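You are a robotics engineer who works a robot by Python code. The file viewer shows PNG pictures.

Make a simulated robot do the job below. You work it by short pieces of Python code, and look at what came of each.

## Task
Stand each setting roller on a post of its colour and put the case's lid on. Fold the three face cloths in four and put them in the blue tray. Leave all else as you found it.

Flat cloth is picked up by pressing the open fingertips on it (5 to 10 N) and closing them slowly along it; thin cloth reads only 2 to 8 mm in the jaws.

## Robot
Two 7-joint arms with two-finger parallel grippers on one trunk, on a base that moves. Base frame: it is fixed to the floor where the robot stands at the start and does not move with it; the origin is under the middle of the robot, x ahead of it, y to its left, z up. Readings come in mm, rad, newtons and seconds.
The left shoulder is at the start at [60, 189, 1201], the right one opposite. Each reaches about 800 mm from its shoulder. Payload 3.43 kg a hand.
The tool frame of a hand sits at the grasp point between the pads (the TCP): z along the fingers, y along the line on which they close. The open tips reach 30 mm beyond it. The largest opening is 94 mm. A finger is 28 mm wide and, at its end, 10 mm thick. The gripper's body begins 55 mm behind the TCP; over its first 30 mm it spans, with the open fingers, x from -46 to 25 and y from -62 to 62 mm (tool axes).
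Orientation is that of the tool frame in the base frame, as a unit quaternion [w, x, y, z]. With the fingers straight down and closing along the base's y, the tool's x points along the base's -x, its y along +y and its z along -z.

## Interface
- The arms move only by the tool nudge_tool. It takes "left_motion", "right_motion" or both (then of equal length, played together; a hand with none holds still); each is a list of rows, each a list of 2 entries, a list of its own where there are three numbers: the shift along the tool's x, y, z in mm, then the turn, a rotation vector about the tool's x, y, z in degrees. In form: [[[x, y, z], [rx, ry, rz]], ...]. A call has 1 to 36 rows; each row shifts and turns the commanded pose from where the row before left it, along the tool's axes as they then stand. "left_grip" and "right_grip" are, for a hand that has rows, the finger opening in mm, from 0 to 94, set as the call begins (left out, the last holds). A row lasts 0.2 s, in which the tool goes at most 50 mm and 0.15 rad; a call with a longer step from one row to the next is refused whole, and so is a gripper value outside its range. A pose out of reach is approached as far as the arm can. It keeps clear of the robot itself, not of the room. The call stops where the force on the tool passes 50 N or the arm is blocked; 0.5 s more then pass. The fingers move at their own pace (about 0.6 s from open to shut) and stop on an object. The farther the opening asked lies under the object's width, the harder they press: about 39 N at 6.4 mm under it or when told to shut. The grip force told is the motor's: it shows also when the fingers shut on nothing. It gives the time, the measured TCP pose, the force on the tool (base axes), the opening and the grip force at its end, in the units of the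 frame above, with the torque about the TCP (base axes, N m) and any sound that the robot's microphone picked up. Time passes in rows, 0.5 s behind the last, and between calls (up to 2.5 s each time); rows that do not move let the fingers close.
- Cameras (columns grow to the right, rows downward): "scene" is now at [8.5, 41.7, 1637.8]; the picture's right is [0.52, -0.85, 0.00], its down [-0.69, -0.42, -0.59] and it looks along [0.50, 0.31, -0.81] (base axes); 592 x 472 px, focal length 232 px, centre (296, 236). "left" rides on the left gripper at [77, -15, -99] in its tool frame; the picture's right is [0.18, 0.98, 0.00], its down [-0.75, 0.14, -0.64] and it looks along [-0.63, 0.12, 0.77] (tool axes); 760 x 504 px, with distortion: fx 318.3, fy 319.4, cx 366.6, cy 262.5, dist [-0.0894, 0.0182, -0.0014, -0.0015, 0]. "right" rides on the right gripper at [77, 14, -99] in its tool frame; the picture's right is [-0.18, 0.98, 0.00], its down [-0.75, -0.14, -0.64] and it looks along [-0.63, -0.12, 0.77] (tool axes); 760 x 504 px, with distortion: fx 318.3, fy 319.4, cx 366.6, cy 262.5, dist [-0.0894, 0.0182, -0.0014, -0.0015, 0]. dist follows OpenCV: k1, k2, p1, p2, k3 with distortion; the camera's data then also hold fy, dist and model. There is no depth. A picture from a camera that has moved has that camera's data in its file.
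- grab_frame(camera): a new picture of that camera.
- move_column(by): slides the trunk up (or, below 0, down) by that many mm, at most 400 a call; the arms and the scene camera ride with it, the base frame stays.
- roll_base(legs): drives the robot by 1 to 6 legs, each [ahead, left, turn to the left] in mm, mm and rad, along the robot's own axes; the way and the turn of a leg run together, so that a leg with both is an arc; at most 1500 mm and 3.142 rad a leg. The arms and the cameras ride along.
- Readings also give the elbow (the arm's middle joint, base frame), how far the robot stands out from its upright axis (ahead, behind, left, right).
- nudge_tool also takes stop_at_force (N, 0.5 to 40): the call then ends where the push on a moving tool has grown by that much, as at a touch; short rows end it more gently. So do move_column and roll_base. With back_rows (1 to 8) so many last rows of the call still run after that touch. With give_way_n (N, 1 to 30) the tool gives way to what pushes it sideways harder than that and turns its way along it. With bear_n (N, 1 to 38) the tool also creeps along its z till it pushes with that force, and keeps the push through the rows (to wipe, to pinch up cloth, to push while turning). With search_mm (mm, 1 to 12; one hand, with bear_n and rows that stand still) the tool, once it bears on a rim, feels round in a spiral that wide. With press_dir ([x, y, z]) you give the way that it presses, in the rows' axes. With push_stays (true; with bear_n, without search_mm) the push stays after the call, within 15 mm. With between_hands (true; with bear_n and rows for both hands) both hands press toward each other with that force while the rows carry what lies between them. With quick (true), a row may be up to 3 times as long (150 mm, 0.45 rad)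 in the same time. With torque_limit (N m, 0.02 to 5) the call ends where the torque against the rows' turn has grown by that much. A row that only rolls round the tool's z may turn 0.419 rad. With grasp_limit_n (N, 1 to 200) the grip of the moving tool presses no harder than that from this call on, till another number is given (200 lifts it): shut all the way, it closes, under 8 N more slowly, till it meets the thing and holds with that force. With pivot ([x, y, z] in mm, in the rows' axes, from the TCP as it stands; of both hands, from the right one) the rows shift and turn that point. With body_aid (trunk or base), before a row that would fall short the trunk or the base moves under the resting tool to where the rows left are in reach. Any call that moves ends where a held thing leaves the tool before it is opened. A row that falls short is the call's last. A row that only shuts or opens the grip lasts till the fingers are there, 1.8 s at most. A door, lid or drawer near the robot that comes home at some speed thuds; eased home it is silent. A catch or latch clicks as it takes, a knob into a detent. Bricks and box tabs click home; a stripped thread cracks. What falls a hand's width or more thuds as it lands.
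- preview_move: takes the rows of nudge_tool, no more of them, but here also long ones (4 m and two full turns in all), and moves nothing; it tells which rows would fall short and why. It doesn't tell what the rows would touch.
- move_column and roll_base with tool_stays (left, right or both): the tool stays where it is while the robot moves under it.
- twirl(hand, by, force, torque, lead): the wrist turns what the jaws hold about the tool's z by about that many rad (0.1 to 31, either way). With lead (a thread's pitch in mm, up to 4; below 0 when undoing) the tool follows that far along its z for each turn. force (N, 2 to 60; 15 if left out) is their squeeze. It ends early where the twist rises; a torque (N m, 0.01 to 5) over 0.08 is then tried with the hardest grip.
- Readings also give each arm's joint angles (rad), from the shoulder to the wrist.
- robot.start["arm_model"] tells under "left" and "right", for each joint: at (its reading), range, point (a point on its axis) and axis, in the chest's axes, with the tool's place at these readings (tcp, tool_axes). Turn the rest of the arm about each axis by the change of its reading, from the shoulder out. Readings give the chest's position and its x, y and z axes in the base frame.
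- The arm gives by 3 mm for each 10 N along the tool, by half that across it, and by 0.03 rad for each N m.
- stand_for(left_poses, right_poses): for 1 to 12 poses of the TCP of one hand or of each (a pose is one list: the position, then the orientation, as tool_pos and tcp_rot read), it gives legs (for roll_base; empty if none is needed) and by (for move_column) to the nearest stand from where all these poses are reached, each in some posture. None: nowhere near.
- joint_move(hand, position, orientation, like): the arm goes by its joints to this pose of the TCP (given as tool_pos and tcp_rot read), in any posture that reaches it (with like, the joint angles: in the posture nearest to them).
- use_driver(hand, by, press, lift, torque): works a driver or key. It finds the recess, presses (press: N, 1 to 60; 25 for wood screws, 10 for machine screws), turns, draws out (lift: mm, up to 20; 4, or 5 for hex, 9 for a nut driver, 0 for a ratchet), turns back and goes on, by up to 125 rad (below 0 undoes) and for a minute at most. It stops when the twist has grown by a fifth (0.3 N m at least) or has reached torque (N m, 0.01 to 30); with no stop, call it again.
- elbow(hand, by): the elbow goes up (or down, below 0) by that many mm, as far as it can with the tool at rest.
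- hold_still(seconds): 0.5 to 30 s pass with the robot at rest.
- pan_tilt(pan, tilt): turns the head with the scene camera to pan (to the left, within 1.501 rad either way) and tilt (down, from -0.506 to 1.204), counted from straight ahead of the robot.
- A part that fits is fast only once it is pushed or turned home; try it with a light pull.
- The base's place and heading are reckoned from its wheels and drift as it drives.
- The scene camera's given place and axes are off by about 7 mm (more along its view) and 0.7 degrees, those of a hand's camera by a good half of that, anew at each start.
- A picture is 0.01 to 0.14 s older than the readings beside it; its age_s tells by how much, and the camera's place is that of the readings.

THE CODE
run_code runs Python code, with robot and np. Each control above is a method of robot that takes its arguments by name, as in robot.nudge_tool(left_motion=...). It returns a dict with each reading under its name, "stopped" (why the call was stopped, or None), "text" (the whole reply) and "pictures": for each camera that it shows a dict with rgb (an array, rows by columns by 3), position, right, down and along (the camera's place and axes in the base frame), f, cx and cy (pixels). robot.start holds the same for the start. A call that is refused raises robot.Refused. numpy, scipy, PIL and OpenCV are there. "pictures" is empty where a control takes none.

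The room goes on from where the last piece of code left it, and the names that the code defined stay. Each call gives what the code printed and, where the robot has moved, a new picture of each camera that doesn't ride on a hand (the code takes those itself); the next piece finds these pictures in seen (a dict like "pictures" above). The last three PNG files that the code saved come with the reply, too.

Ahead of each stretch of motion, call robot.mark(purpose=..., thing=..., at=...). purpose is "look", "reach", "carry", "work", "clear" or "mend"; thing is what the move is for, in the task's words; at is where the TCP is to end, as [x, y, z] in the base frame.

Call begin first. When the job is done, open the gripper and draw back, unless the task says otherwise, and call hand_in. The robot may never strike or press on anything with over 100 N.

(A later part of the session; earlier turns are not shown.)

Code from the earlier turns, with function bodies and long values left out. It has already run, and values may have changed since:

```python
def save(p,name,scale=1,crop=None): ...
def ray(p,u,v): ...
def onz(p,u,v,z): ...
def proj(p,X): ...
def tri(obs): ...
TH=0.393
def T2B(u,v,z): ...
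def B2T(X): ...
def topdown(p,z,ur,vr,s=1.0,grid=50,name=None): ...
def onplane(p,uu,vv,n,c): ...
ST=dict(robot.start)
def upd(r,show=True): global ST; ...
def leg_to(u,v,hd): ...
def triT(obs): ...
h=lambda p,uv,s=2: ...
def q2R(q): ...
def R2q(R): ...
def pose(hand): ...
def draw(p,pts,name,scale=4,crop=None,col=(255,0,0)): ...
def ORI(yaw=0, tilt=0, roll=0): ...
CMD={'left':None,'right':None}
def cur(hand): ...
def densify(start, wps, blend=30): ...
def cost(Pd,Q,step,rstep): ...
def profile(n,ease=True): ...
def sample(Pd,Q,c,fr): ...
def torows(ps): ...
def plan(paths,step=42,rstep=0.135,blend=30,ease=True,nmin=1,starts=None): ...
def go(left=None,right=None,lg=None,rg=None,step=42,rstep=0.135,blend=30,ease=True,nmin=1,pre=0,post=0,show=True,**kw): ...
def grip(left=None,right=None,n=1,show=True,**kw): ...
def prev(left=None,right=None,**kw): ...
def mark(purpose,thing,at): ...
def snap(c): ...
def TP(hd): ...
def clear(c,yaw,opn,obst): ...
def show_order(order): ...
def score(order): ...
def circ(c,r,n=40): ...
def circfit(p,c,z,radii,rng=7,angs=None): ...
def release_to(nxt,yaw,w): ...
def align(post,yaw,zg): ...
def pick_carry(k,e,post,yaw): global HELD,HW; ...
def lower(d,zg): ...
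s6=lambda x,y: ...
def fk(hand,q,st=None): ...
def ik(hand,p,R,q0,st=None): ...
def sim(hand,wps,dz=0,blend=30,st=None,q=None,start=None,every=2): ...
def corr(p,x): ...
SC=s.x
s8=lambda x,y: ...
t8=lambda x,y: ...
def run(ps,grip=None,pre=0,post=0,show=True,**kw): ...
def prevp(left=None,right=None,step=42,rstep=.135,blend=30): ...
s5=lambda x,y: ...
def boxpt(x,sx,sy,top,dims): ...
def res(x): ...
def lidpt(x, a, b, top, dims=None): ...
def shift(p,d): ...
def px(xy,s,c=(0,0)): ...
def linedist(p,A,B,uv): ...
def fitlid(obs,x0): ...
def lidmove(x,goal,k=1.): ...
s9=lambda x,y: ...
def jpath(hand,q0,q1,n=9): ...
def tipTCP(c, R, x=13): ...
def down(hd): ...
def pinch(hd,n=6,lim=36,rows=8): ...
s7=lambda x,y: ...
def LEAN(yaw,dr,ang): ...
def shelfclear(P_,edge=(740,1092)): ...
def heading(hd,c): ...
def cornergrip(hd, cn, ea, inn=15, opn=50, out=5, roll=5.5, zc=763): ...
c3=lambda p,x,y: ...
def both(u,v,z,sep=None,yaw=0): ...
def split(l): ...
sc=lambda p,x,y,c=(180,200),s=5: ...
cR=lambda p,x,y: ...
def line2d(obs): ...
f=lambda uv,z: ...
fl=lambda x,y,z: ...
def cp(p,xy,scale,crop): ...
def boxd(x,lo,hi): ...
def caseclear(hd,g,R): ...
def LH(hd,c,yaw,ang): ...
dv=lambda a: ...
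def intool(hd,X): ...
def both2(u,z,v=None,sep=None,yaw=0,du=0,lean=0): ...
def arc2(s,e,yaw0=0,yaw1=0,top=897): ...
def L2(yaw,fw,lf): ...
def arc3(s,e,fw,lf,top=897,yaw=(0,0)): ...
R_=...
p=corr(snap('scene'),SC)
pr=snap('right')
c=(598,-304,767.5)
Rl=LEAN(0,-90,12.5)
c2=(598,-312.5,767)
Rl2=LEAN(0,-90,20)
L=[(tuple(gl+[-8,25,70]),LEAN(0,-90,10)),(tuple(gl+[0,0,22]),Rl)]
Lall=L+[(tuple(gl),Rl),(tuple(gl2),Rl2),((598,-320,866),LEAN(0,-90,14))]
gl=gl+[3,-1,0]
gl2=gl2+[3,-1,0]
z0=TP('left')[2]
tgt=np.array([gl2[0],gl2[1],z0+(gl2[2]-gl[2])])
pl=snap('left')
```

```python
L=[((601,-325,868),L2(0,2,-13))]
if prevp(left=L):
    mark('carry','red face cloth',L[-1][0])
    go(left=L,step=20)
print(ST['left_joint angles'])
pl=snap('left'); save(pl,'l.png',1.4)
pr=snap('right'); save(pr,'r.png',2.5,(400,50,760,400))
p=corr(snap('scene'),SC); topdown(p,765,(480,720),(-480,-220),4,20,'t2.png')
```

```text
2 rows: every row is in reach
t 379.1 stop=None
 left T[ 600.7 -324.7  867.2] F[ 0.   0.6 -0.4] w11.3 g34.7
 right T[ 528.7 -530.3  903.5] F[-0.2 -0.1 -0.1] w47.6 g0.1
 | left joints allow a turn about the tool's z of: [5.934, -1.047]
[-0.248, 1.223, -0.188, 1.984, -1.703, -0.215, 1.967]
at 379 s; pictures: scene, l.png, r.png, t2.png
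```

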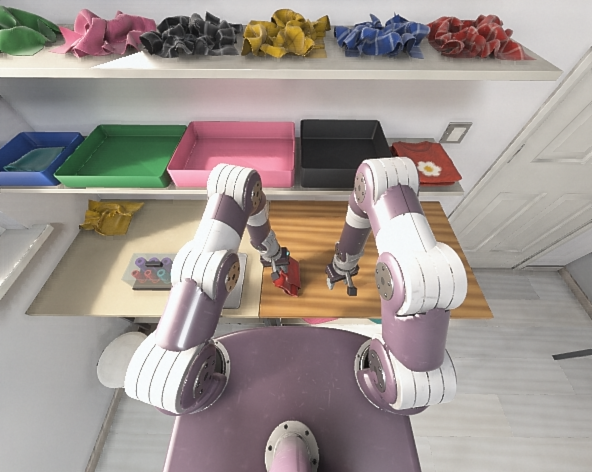

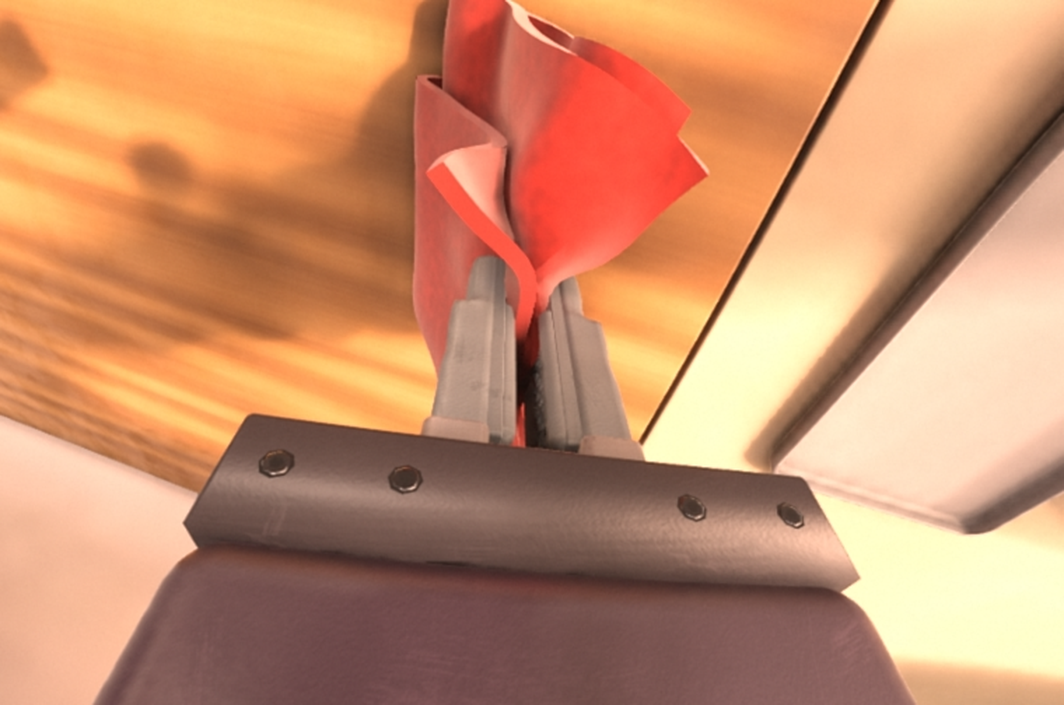

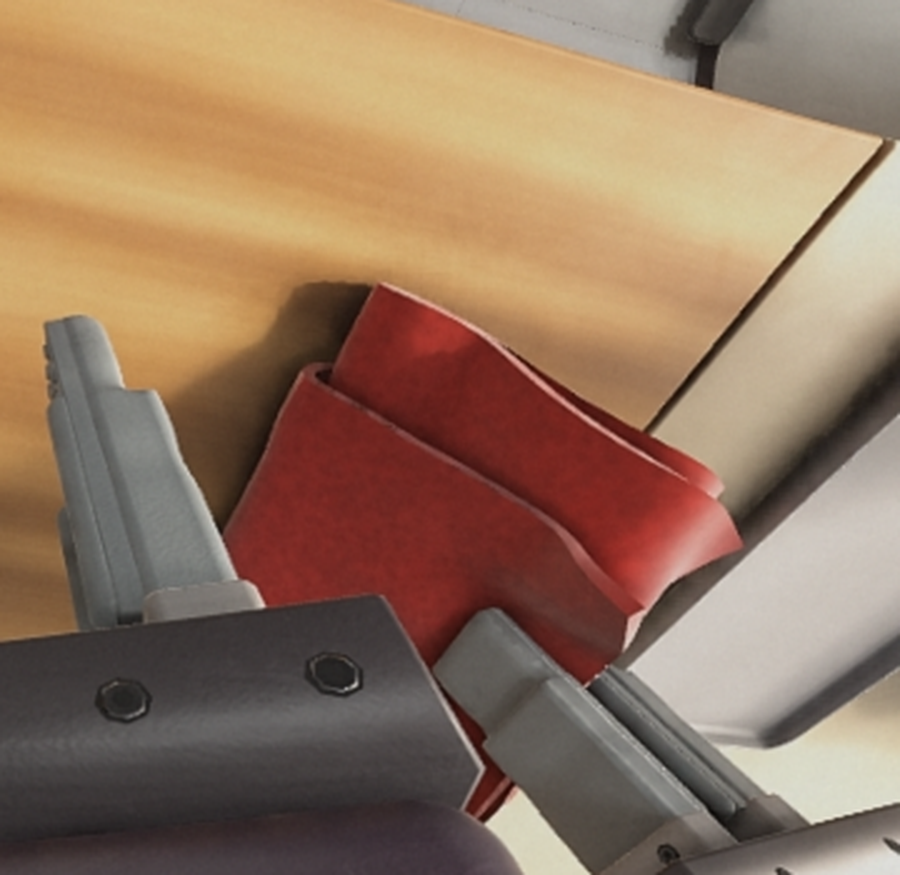

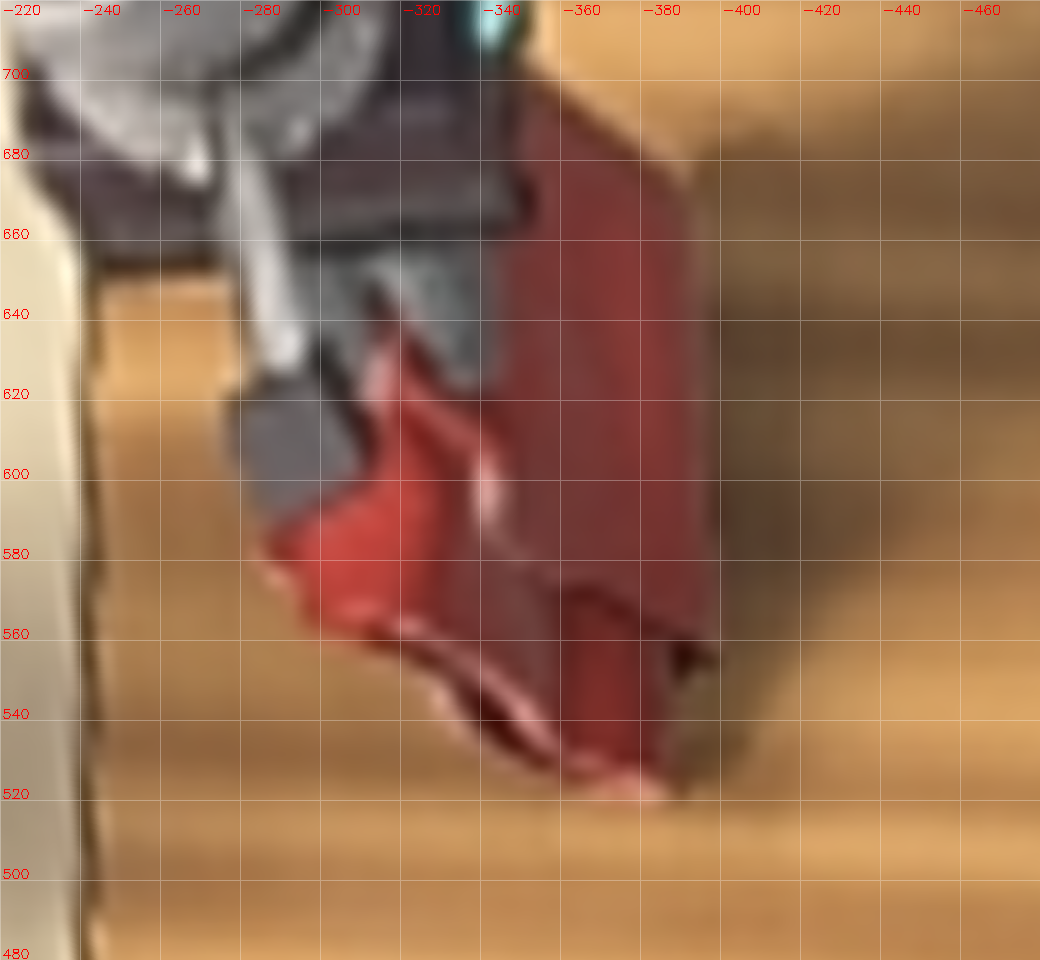

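```python
bs=B2T([*ST['robot x, y, heading'][:2],0]); off=np.array([bs[0]-256,bs[1]-10,ST['chest position'][2]-1340]); print(off)
TRAY=[((643,293,1260),LEAN(45,20,15)),((645,390,1325),LEAN(68,10,30)),((715,475,1325),LEAN(90,0,56)),((820,497,1297),LEAN(90,0,63)),((884,500,1245),LEAN(90,0,58)),((829,500,1195),LEAN(90,0,31))]
rel=[(tuple(np.array(a)+off),R) for a,R in TRAY]
cands={}
for fw1,lf1,fw2,lf2 in ((6,-6,10,2),(8,-5,12,3),(10,-5,14,2),(5,-2,8,6),(12,-3,16,3)):
    W=[((596,-325,905),L2(0,fw1,lf1)),((588,-315,950),L2(4,fw2,lf2)),((570,-230,1060),L2(20,10,3))]
    print(fw1,lf1,fw2,lf2,end=' ');ok=prevp(left=W+rel);cands[(fw1,lf1,fw2,lf2)]=W
sim('left',cands[(8,-5,12,3)]+rel[:1],every=1)
```

```text
[ -81.7 -381.7 -113. ]
6 -6 10 2 26 rows: every row is in reach
8 -5 12 3 27 rows: every row is in reach
10 -5 14 2 27 rows: every row is in reach
5 -2 8 6 27 rows: left hand would fall short: row 2, 3, 4, 10, 24, 25, 26, 27 (row 2: joint 7 at its end (1 is at the shoulder); short by 8.0 mm and 0.035 rad; another posture of the arm reaches the last pose; with body_aid the robot looks for a place from which the rows are in reach)
12 -3 16 3 27 rows: every row is in reach
[ 601. -325.  868.] err 0 q [ -25  123  -19  198 -171  -21  198] elb [ 528.4 -262.1 1331.8] wr [ 594.  -278.9 1067.6] shelf 100
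[ 598.8 -325.   884. ] err 0 q [ -29  116  -17  203 -155  -14  185] elb [ 518.6 -271.7 1349.8] wr [ 583.  -290.8 1085.5] shelf 109
[ 593.8 -322.1  916.8] err 0 q [ -36   84   22  192 -150    0  189] elb [ 490.3 -283.3 1380.6] wr [ 563.1 -310.8 1119.2] shelf 126
[ 587.5 -310.5  953.3] err 0 q [ -38   76   14  206 -141   10  188] elb [ 470.4 -283.6 1413.9] wr [ 548.1 -315.5 1154.4] shelf 131
[ 582.  -286.5  986.9] err 0 q [ -34   72   -1  221 -119   13  169] elb [ 455.  -266.1 1444.2] wr [ 541.6 -297.3 1187.5] shelf 131
[ 576.6 -261.2 1019.6] err 0 q [-27  66 -11 232 -75  15 126] elb [ 434.9 -243.  1471.3] wr [ 538.3 -272.1 1220.6] shelf 130
[ 571.5 -234.9 1051.6] err 0 q [-19  56 -16 238 -45  20  97] elb [ 409.6 -221.3 1494.2] wr [ 533.9 -246.  1252.8] shelf 135
[ 568.3 -202.2 1077.1] err 0 q [ -9  48 -18 242 -30  25  81] elb [ 386.6 -200.6 1509.9] wr [ 529.7 -213.8 1278.1] shelf 138
[ 566.1 -166.7 1098.9] err 0 q [  3  41 -21 244 -21  29  72] elb [ 365.1 -183.5 1520.9] wr [ 523.7 -179.9 1299.1] shelf 142
[ 563.9 -131.2 1120.8] err 0 q [ 15  36 -23 244 -13  34  63] elb [ 344.4 -170.9 1528.9] wr [ 518.  -146.4 1320. ] shelf 145
[ 562.1 -102.9 1138.3] err 0 q [ 24  33 -25 243  -7  39  57] elb [ 329.8 -163.7 1533.4] wr [ 513.6 -119.9 1336.7] shelf 147
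[ 561.3  -88.7 1147. ] err 0 q [ 29  32 -27 242  -4  41  54] elb [ 323.4 -160.8 1535. ] wr [ 511.4 -106.7 1345. ] shelf 149
at 379 s; pictures: scene
```

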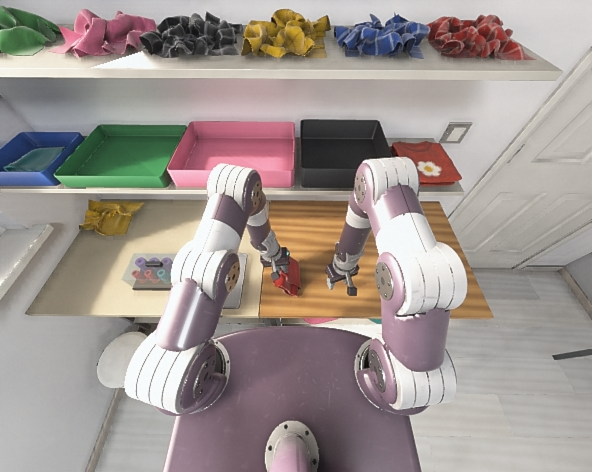

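```python
W=cands[(8,-5,12,3)]+rel[:1]; WR=[((520,-540,1030),ORI(20))]
if prevp(left=W,right=WR):
    mark('carry','red face cloth',(643,293,1260))
    go(left=W,right=WR,step=38)
    print(ST['left_joint angles'],ST['right_joint angles'])
    r=upd(robot.move_column(by=float(1340-ST['chest position'][2]))); CMD['left']=CMD['right']=None
    pl=snap('left'); save(pl,'l0.png',1.2)
    r=upd(robot.roll_base(legs=[leg_to(250,12,TH)])); CMD['left']=CMD['right']=None
    print(B2T([*ST['robot x, y, heading'][:2],0]),ST['robot x, y, heading'])
    p=corr(snap('scene'),SC)
    topdown(p,759,(420,1060),(-300,660),1.2,50,'t.png')
    topdown(p,1175,(700,1060),(-300,660),1.2,50,'t2.png')
```

```text
11 rows: every row is in reach
t 382.2 stop=None
 left T[ 560.6  -88.  1145.4] F[-0.1  0.6 -0.3] w10.7 g32.6
 right T[ 518.4 -538.6 1028.2] F[-0.1  0.   0. ] w47.6 g0.0
 | left joints allow a turn about the tool's z of: [3.491, -2.443] | right joints allow a turn about the tool's z of: [3.142, -2.793]
[0.281, 0.175, 0.007, 2.285, -0.052, 0.414, 0.548] [-0.093, 0.543, -0.056, 2.405, -0.031, 0.248, -0.229]
t 384.6 stop=None
 left T[ 561.6  -87.9 1257.7] F[ 0.   0.8 -0.3] w10.7 g32.5
 right T[ 518.5 -538.7 1140.4] F[ 0.2 -0.1  0.1] w47.6 g0.1
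t 388.0 stop=None
 left T[ 637.9  288.1 1259. ] F[-0.1  0.4 -0.2] w10.7 g32.2
 right T[ 592.6 -162.1 1140.4] F[-0.2  0.2 -0.2] w47.6 g0.0
[247.  10.   0.] [224.4, 103.8, 0.384]
at 389 s; pictures: scene, l0.png, t.png, t2.png
```

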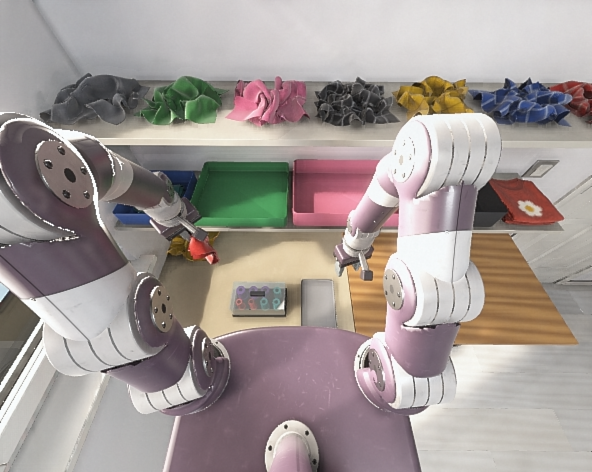

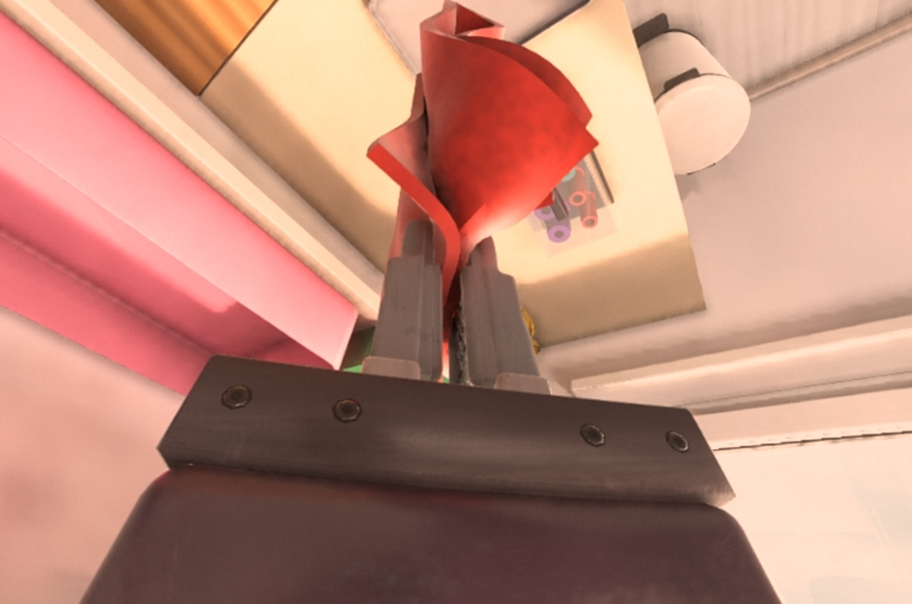

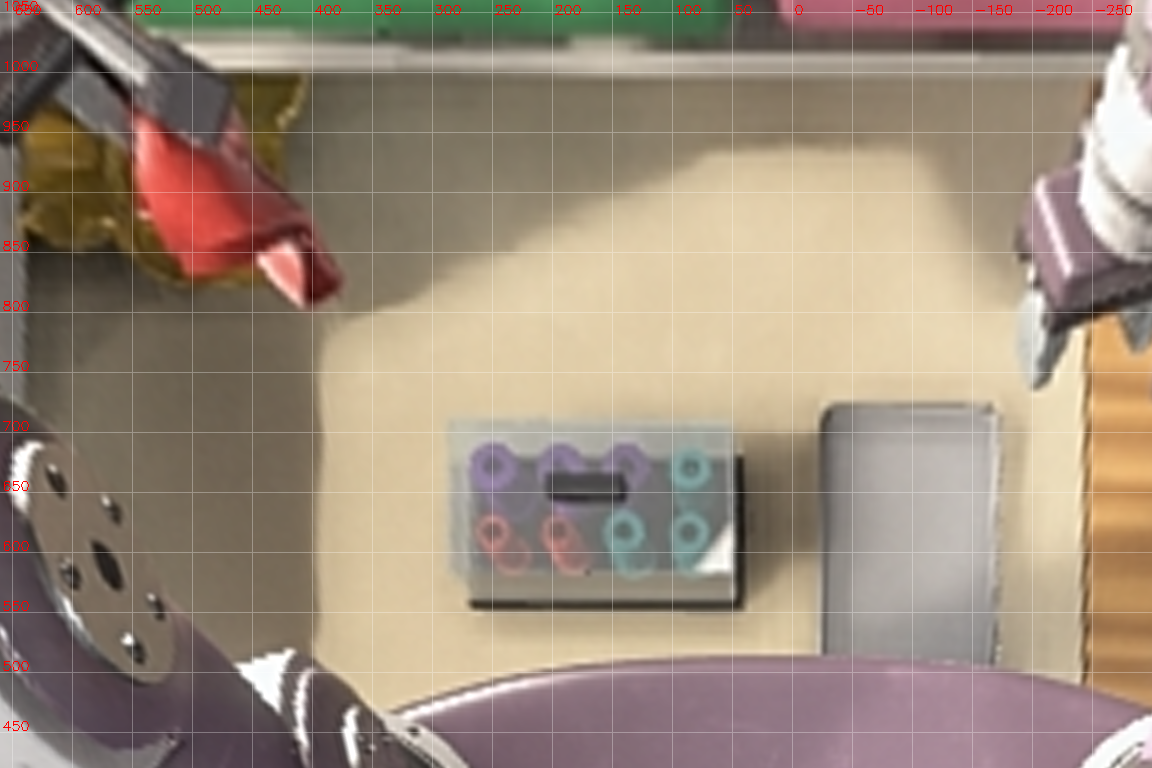

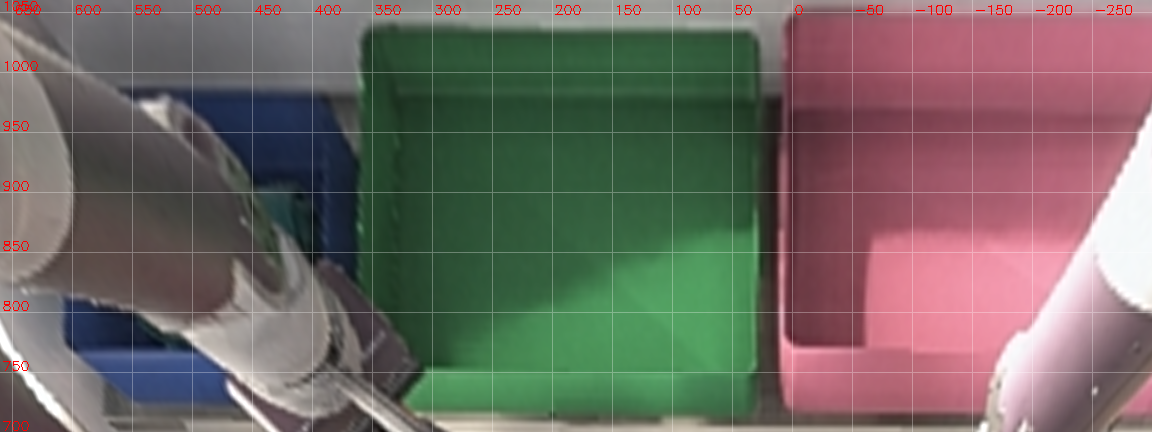

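```python
W=[((648,388,1322),LEAN(68,10,30)),((719,473,1324),LEAN(90,0,56)),((824,495,1299),LEAN(90,0,63))]
if prevp(left=W):
    mark('carry','red face cloth',(824,495,1299))
    go(left=W,step=36)
    p=corr(snap('scene'),SC); save(p,'s.png',10,(105,150,205,235))
    pl=snap('left'); save(pl,'l.png',1.5)
```

```text
12 rows: every row is in reach
t 392.0 stop=None
 left T[ 824.3  498.5 1297. ] F[ 0.   0.7 -0.6] w10.3 g31.0
 right T[ 593.  -158.6 1141.1] F[-0.1 -0.2  0.1] w47.6 g0.2
 | left joints allow a turn about the tool's z of: [3.142, -3.665]
at 392 s; pictures: scene, s.png, l.png
```

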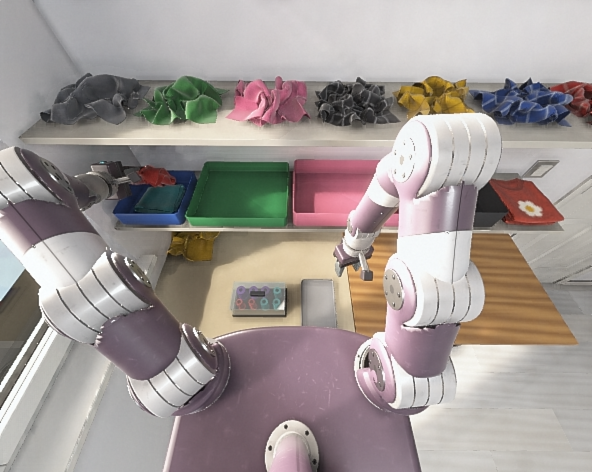

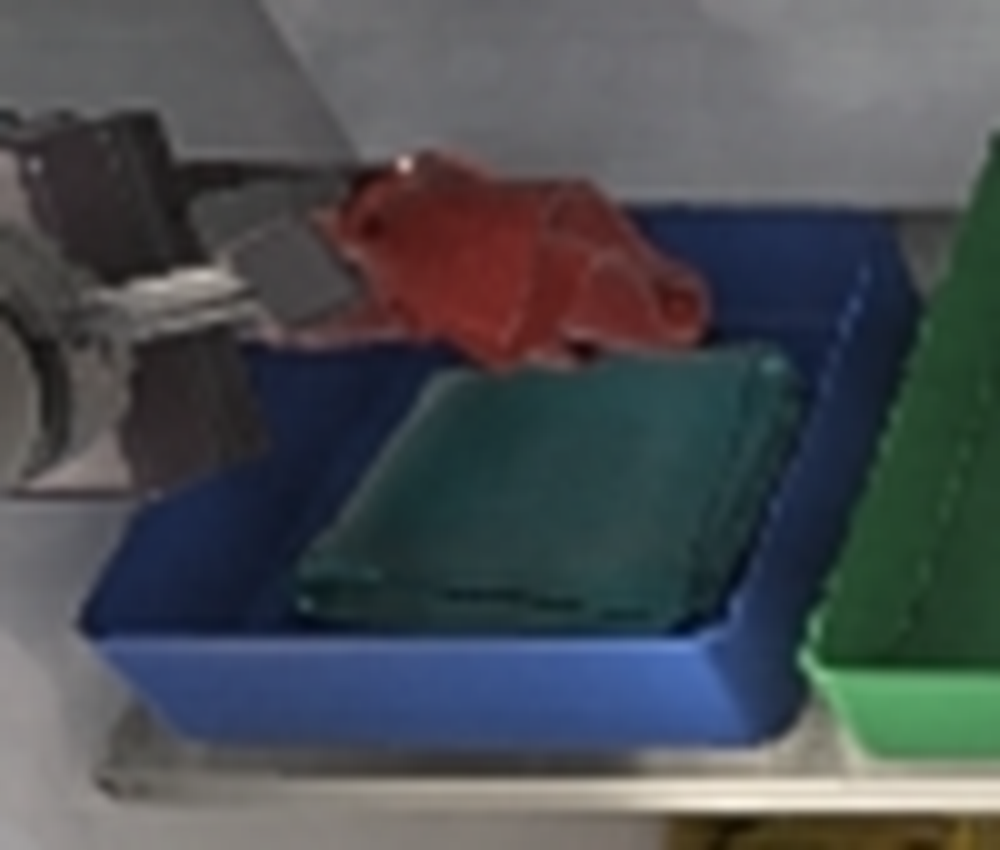

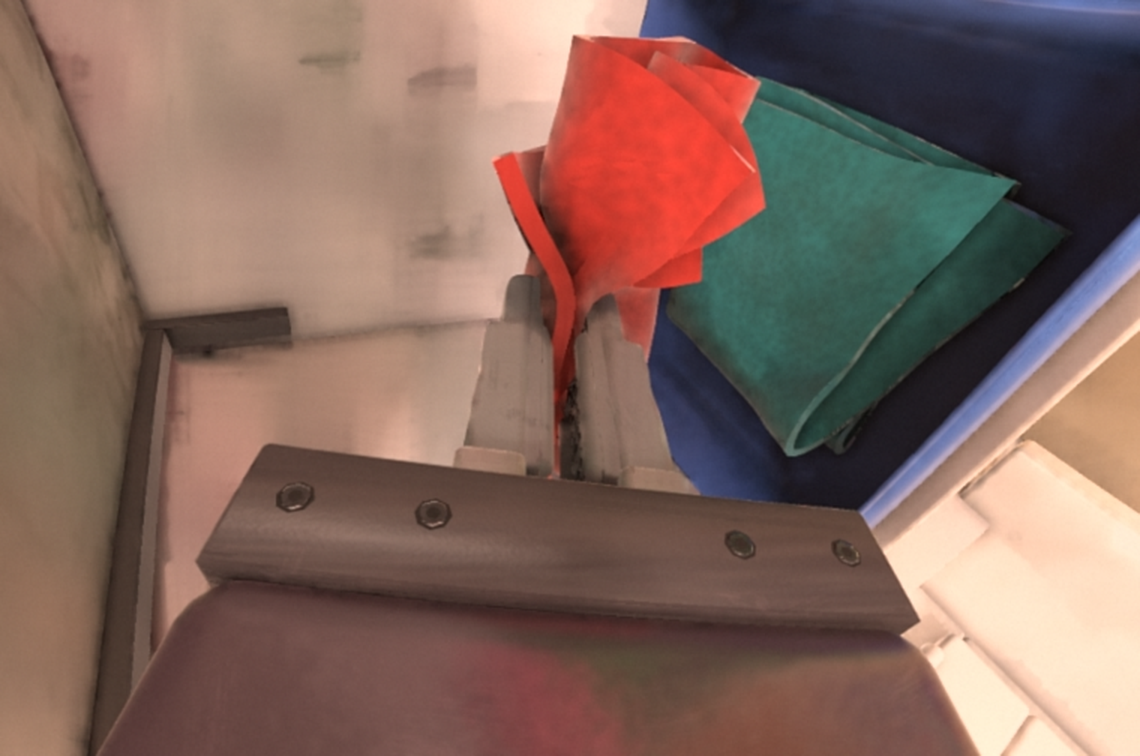

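```python
C=(105,150)
print('spine right',triT([cp(p,(700,335),10,C),h(pl,(757,78),1.5)]))
print('teal top corner',triT([cp(p,(680,615),10,C),h(pl,(1013,183),1.5)]),'teal left',triT([cp(p,(303,580),10,C),h(pl,(790,452),1.5)]))
for n,xy in (('BR',(775,350)),('BL',(430,378))): print(n,B2T(onz(*cp(p,xy,10,C),1143)))
for n,xy in (('FL',(80,628)),('FR',(722,635)),('BR',(882,212))): print(n,B2T(onz(*cp(p,xy,10,C),1175)))
```

```text
spine right (array([ 885.5,  423.5, 1197.8]), [1.2, 1.2])
teal top corner (array([ 809. ,  430.9, 1140.4]), [1.4, 1.4]) teal left (array([ 817.7,  565.5, 1147.9]), [1.7, 1.7])
BR [ 939.1  433.8 1143. ]
BL [ 923.9  560.  1143. ]
FL [ 772.1  603.5 1175. ]
FR [ 768.9  391.2 1175. ]
BR [ 980.2  391.8 1175. ]
at 392 s; pictures: none, as the robot has not moved
```

```python
W=[((876,500,1275),LEAN(90,0,62)),((882,500,1245),LEAN(90,0,58)),((850,500,1227),LEAN(90,0,45)),((829,500,1197),LEAN(90,0,31))]
if prevp(left=W):
    mark('carry','red face cloth',(829,500,1197))
    go(left=W,step=20,blend=15)
    p=corr(snap('scene'),SC); save(p,'s.png',8,(95,140,215,240))
    pl=snap('left'); save(pl,'l.png',1.5)
```

```text
7 rows: every row is in reach
t 394.8 stop=None
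 left T[ 830.   500.9 1197.5] F[0.2 0.7 0.2] w9.8 g29.3
 right T[ 592.9 -158.4 1141.1] F[ 0.  -0.2 -0.1] w47.6 g0.0
 | left joints allow a turn about the tool's z of: [3.491, -2.443]
at 395 s; pictures: scene, s.png, l.png
```

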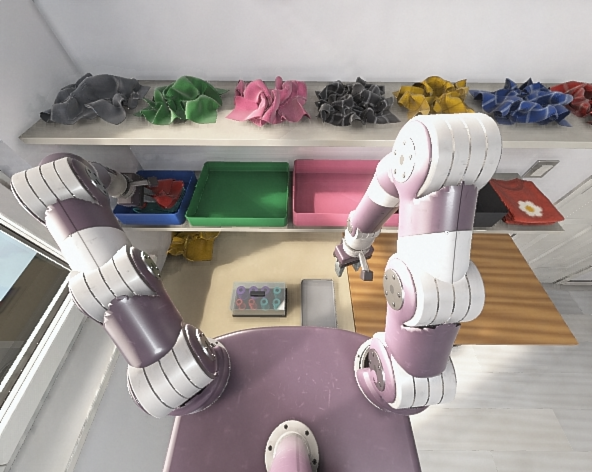

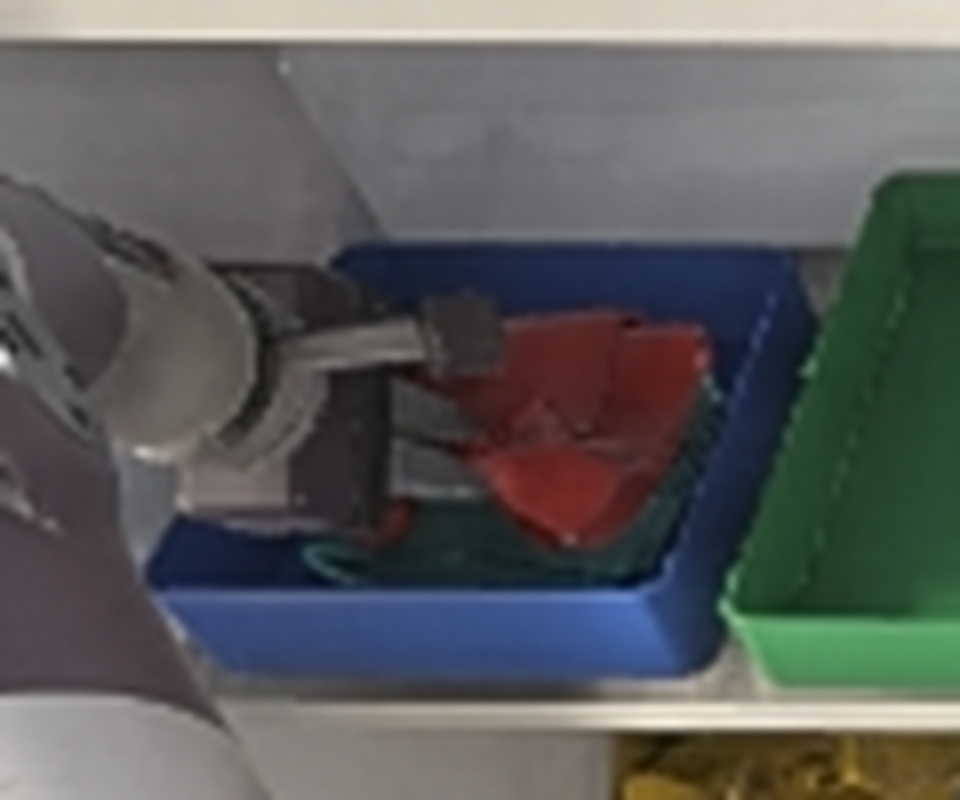

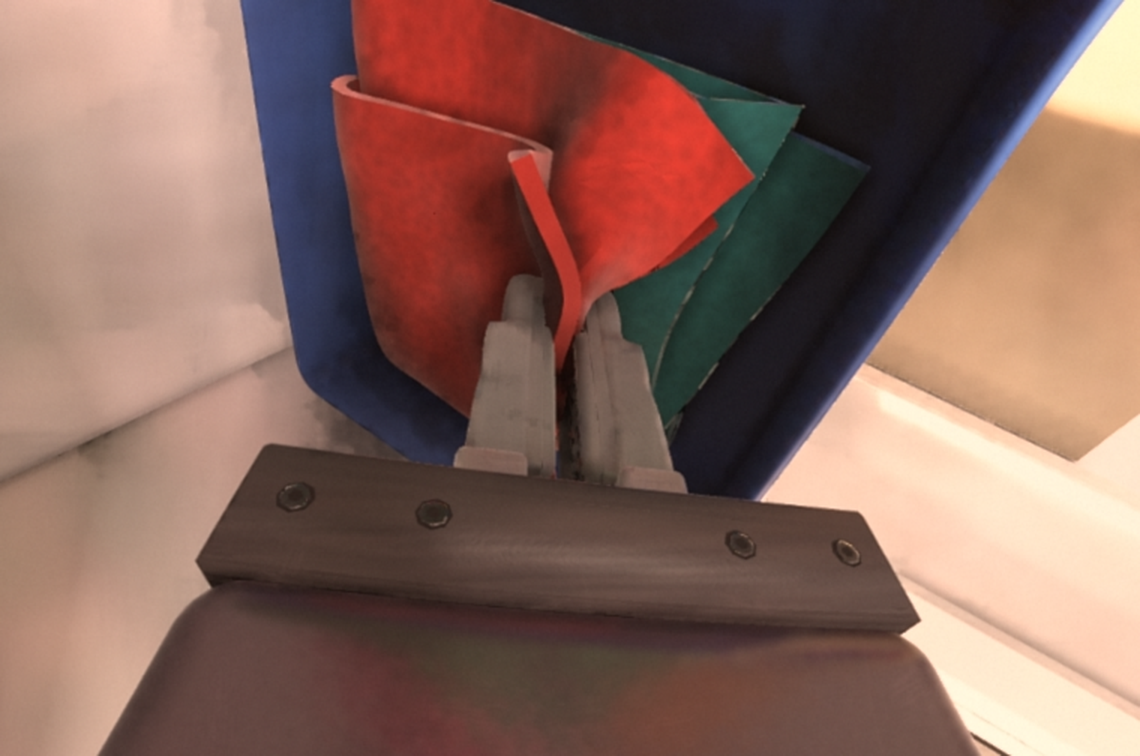

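```python
W=[((812,500,1200),LEAN(90,0,31)),((790,500,1226),LEAN(90,0,36)),((755,495,1262),LEAN(90,0,42)),((668,470,1295),LEAN(80,10,42))]
if prevp(left=W):
    mark('clear','red face cloth',(668,470,1295))
    go(left=W,lg=38,pre=2,step=24,blend=12)
    p=corr(snap('scene'),SC); save(p,'s.png',8,(95,140,215,240))
    pl=snap('left'); save(pl,'l.png',3.5,(170,0,480,260))
```

```text
6 rows: every row is in reach
t 398.4 stop=None
 left T[ 667.8  469.5 1295.2] F[ 0.   0.7 -0.1] w37.8 g0.0
 right T[ 593.  -158.8 1141.1] F[ 0.  -0.2  0.1] w47.6 g0.0
 | left joints allow a turn about the tool's z of: [2.793, -3.665]
at 398 s; pictures: scene, s.png, l.png
```

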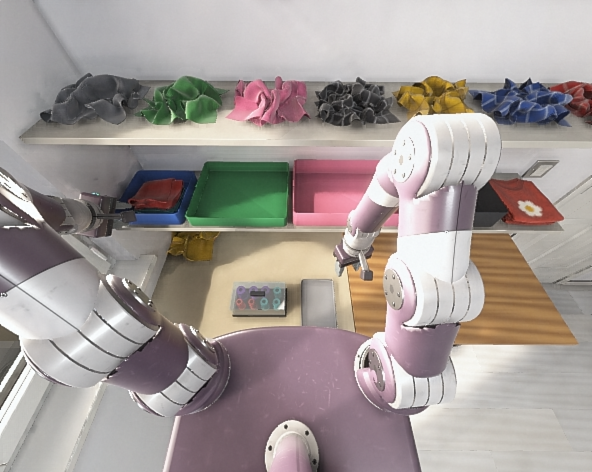

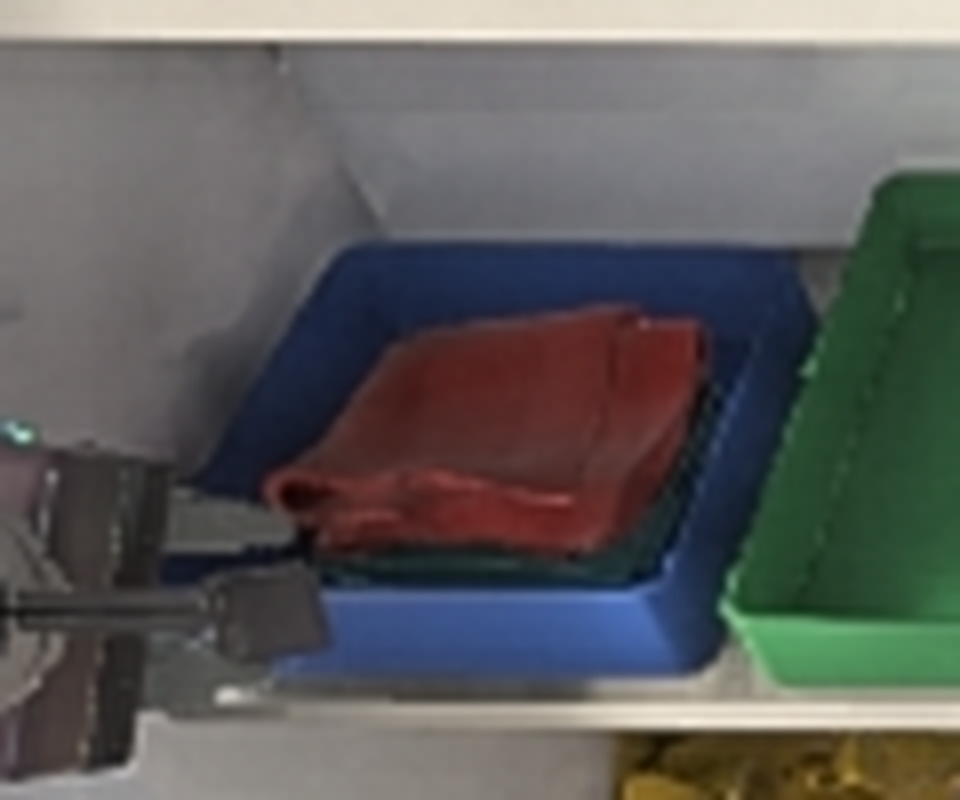

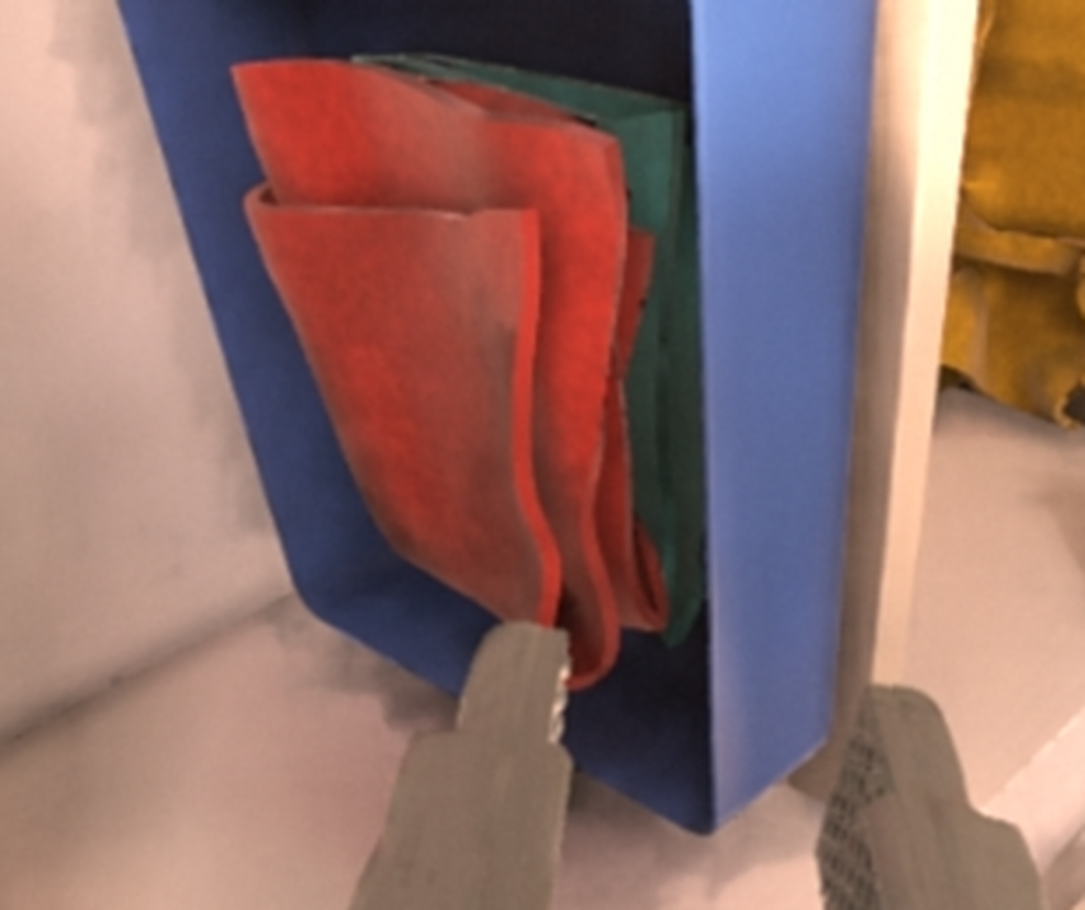

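```python
mark('reach','yellow face cloth',(775,410,865))
r=upd(robot.move_column(by=-250)); CMD['left']=CMD['right']=None
p=corr(snap('scene'),SC); topdown(p,763,(750,1060),(350,680),3,50,'t2.png')
print(ST['chest position'],ST['left_joint angles'])
c=(832,432,762); hd_=heading('left',c); print(hd_)
Rl=LEAN(hd_-12,hd_,30); gl=tipTCP(c,Rl,13)
W=[((690,425,950),LEAN(35,22,32)),((775,412,862),LEAN(hd_-12,hd_,31))]
sim('left',W+[(tuple(gl+[0,0,14]),Rl),(tuple(gl),Rl)],every=1,blend=15); prevp(left=W+[(tuple(gl),Rl)])
```

```text
t 402.3 stop=None
 left T[ 667.8  469.7 1045.5] F[-0.1  0.3  0. ] w37.8 g0.0
 right T[ 592.3 -159.1  890.9] F[-0.3 -0.1 -0.1] w47.6 g0.1
[226.3, 103.6, 1090.0] [0.857, 0.272, 0.077, 2.08, 1.374, 0.443, -0.668]
24.277635980994656
[ 667.8  469.7 1045.5] err 0 q [ 86  28   8 207 137  44 -66] elb [ 397.2  294.8 1379.6] wr [ 532.   446.3 1197.3] shelf 68
[ 669.7  465.9 1037.4] err 0 q [ 84  28   9 207 137  42 -73] elb [ 401.4  295.7 1377.5] wr [ 536.8  442.4 1191.8] shelf 65
[ 673.1  459.  1022.6] err 0 q [ 80  29  13 206 139  37 -85] elb [ 409.3  297.  1373.3] wr [ 545.8  434.6 1181.5] shelf 62
[ 676.5  452.1 1007.9] err 0 q [ 76  29  18 204 141  32 -98] elb [ 417.7  297.5 1368.4] wr [ 554.8  425.9 1170.8] shelf 61
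[680.  445.2 993.1] err 0 q [  73   28   24  201  145   27 -112] elb [ 426.1  297.2 1362.5] wr [ 563.9  416.4 1159.6] shelf 62
[683.4 438.3 978.4] err 0 q [  68   26   34  196  148   22 -125] elb [ 434.1  295.6 1355.1] wr [ 572.8  406.1 1148. ] shelf 65
[686.8 431.4 963.6] err 0 q [  64   23   46  189  151   16 -138] elb [ 441.1  292.5 1345.8] wr [ 581.5  395.1 1135.7] shelf 67
[696.  424.4 944.3] err 0 q [  60   19   62  177  152   11 -148] elb [ 451.3  289.9 1329.7] wr [ 594.8  384.6 1118.1] shelf 67
[720.  420.4 919. ] err 0 q [  54   25   72  162  150    7 -154] elb [ 473.1  292.3 1305.8] wr [ 620.9  379.  1093.6] shelf 58
[747.6 416.2 890.3] err 0 q [  49   36   75  148  146    4 -159] elb [ 498.8  295.  1278.3] wr [ 650.   373.9 1065.6] shelf 46
[775.6 413.2 861.5] err 0 q [  45   52   69  139  143    1 -163] elb [ 526.4  298.3 1251.3] wr [ 679.4  370.2 1037.4] shelf 31
[804.1 420.5 833.3] err 0 q [  44   77   45  139  142    0 -163] elb [ 557.1  308.7 1225.4] wr [ 709.3  377.8 1010. ] shelf 18
[826.  426.9 810. ] err 0 q [  43  105    9  148  143    0 -164] elb [ 580.5  317.1 1203.7] wr [731.9 384.5 987.2] shelf 9
[829.5 427.9 794.3] err 0 q [  43  110   10  142  143    0 -163] elb [ 585.1  318.8 1188.9] wr [736.1 385.8 971.9] shelf 12
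13 rows: every row is in reach
at 402 s; pictures: scene, t2.png
```

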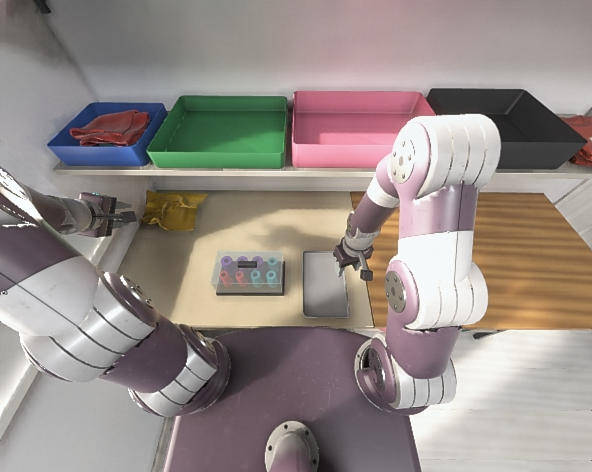

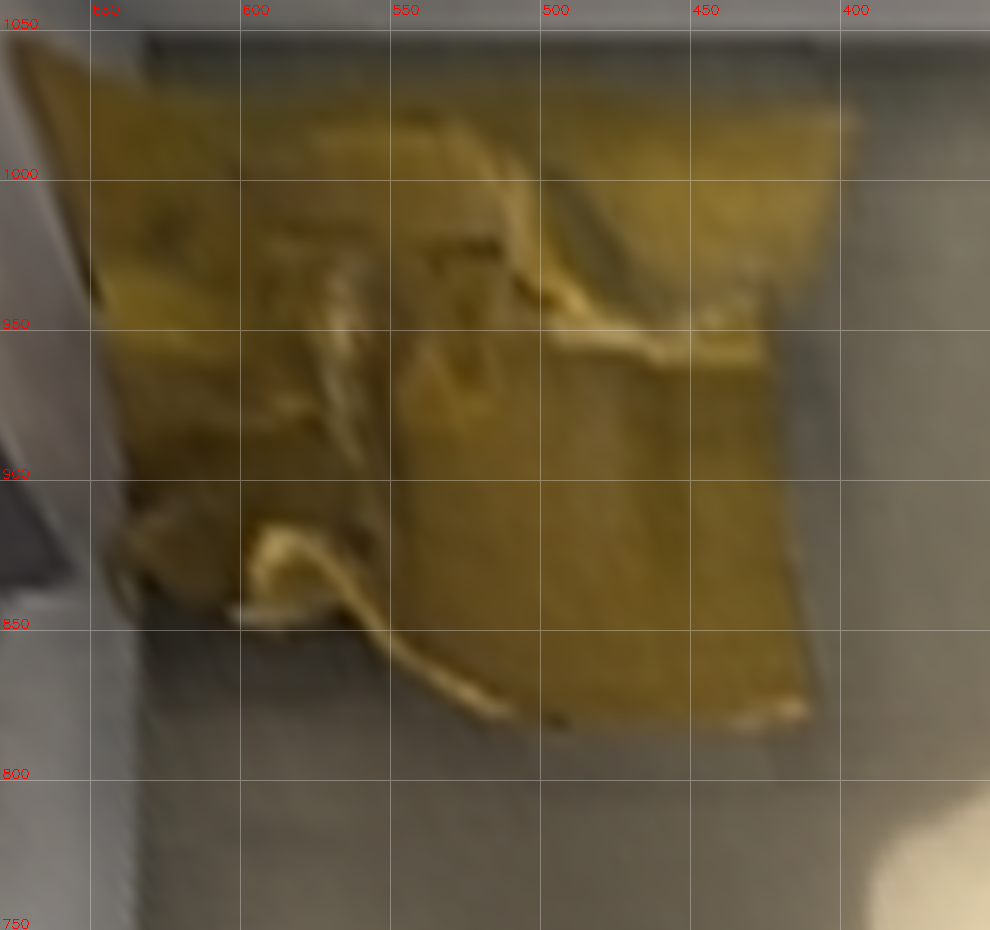

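```python
W=[((660,440,985),LEAN(50,34,16)),((715,412,905),LEAN(22,27,20)),((778,408,850),LEAN(hd_-12,hd_,28))]
DR=[LH('left',(822,380,825),22,30),LH('left',(822,200,835),35,29),LH('left',(818,-60,832),42,30)]
q=sim('left',W+[(tuple(gl+[0,0,14]),Rl),(tuple(gl),Rl)]+DR,every=2,blend=15); prevp(left=W+[(tuple(gl),Rl)]+DR)
```

```text
[ 667.8  469.7 1045.5] err 0 q [ 86  28   8 207 137  44 -66] elb [ 397.2  294.8 1379.6] wr [ 532.   446.3 1197.3] shelf 68
[ 665.6  461.4 1028.6] err 0 q [ 80  34   1 207 101  39 -44] elb [ 407.6  295.1 1377.6] wr [ 552.1  440.8 1198. ] shelf 64
[ 662.8  450.7 1006.7] err 0 q [ 72  40  -4 205  48  38  -7] elb [ 424.8  294.3 1372.3] wr [ 581.7  427.8 1193.6] shelf 61
[664.8 438.  978.9] err 0 q [ 62  47  -4 202   8  39  16] elb [ 448.7  293.8 1361.5] wr [ 611.2  407.8 1174.5] shelf 57
[692.4 423.5 937.9] err 0 q [ 55  57   0 198   1  27   4] elb [ 482.6  299.3 1338.2] wr [ 636.4  390.9 1132.4] shelf 43
[733.8 410.8 888.6] err 0 q [ 48  72   4 189   3  10 -17] elb [ 523.   304.6 1300.5] wr [ 663.8  376.2 1078.2] shelf 29
[796.5 415.1 835. ] err 0 q [ 43  95   4 167   2  -3 -23] elb [ 566.1  311.6 1239.8] wr [ 706.7  374.8 1014.9] shelf 15
[825.5 402.5 810.6] err 0 q [ 39 104   6 154   3  -3 -10] elb [ 583.2  305.6 1210. ] wr [730.6 364.5 988.3] shelf 7
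[822.  323.1 828.2] err 0 q [ 25  93  10 167   0  -7  21] elb [ 582.7  263.9 1237.1] wr [ 725.2  299.2 1007.3] shelf 1
[822.  239.9 832.8] err 0 q [ 10  89  11 173  -1  -9  48] elb [ 584.4  219.8 1246.6] wr [ 723.7  231.7 1012.5] shelf -1
[821.3 156.6 834.5] err 0 q [ -7  88  11 173   4  -9  67] elb [ 583.5  174.7 1248.3] wr [ 723.4  163.7 1014.5] shelf -2
[820.1  73.3 833.5] err 0 q [-23  91  10 168  10  -5  80] elb [ 580.2  130.6 1242.3] wr [ 724.8   95.5 1013.7] shelf -1
[818.8 -10.  832.6] err 1 q [-37 103  -4 164  22   0  87] elb [ 575.9   88.4 1230.9] wr [ 725.9   27.7 1011.4] shelf 1
[818. -60. 832.] err 0 q [-45 109  -9 158   1   4 119] elb [ 571.4   64.4 1219.8] wr [ 726.6  -13.7 1009.5] shelf 4
26 rows: every row is in reach
at 402 s; pictures: scene
```

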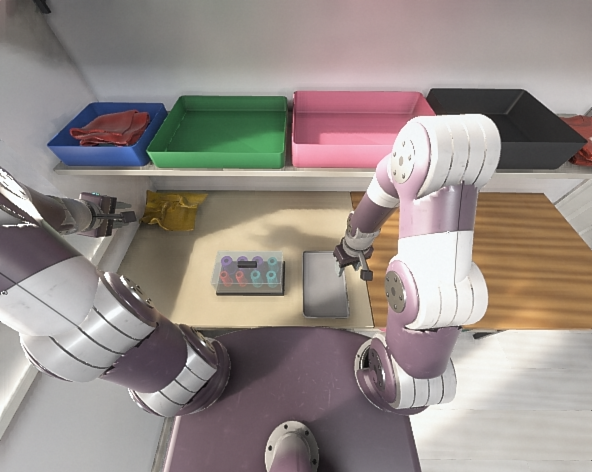

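```python
W=[((660,440,985),LEAN(50,34,16)),((715,412,905),LEAN(22,27,20)),((780,406,846),LEAN(hd_-12,hd_,30))]
go(left=W,lg=48,blend=20,rstep=.145)
print(ST['left_joint angles'])
pl=snap('left'); save(pl,'l.png',1.5); topdown(pl,763,(780,1000),(370,590),4.5,20,'t.png')
```

```text
t 405.2 stop=None
 left T[779.2 404.7 846.5] F[-0.2  0.6 -0.2] w47.8 g0.0
 right T[ 592.  -159.3  890.8] F[ 0.  -0.1  0. ] w47.6 g0.0
 | left joints allow a turn about the tool's z of: [2.793, -3.142]
[0.429, 0.855, 0.089, 1.784, -0.005, -0.113, -0.199]
at 405 s; pictures: scene, l.png, t.png
```

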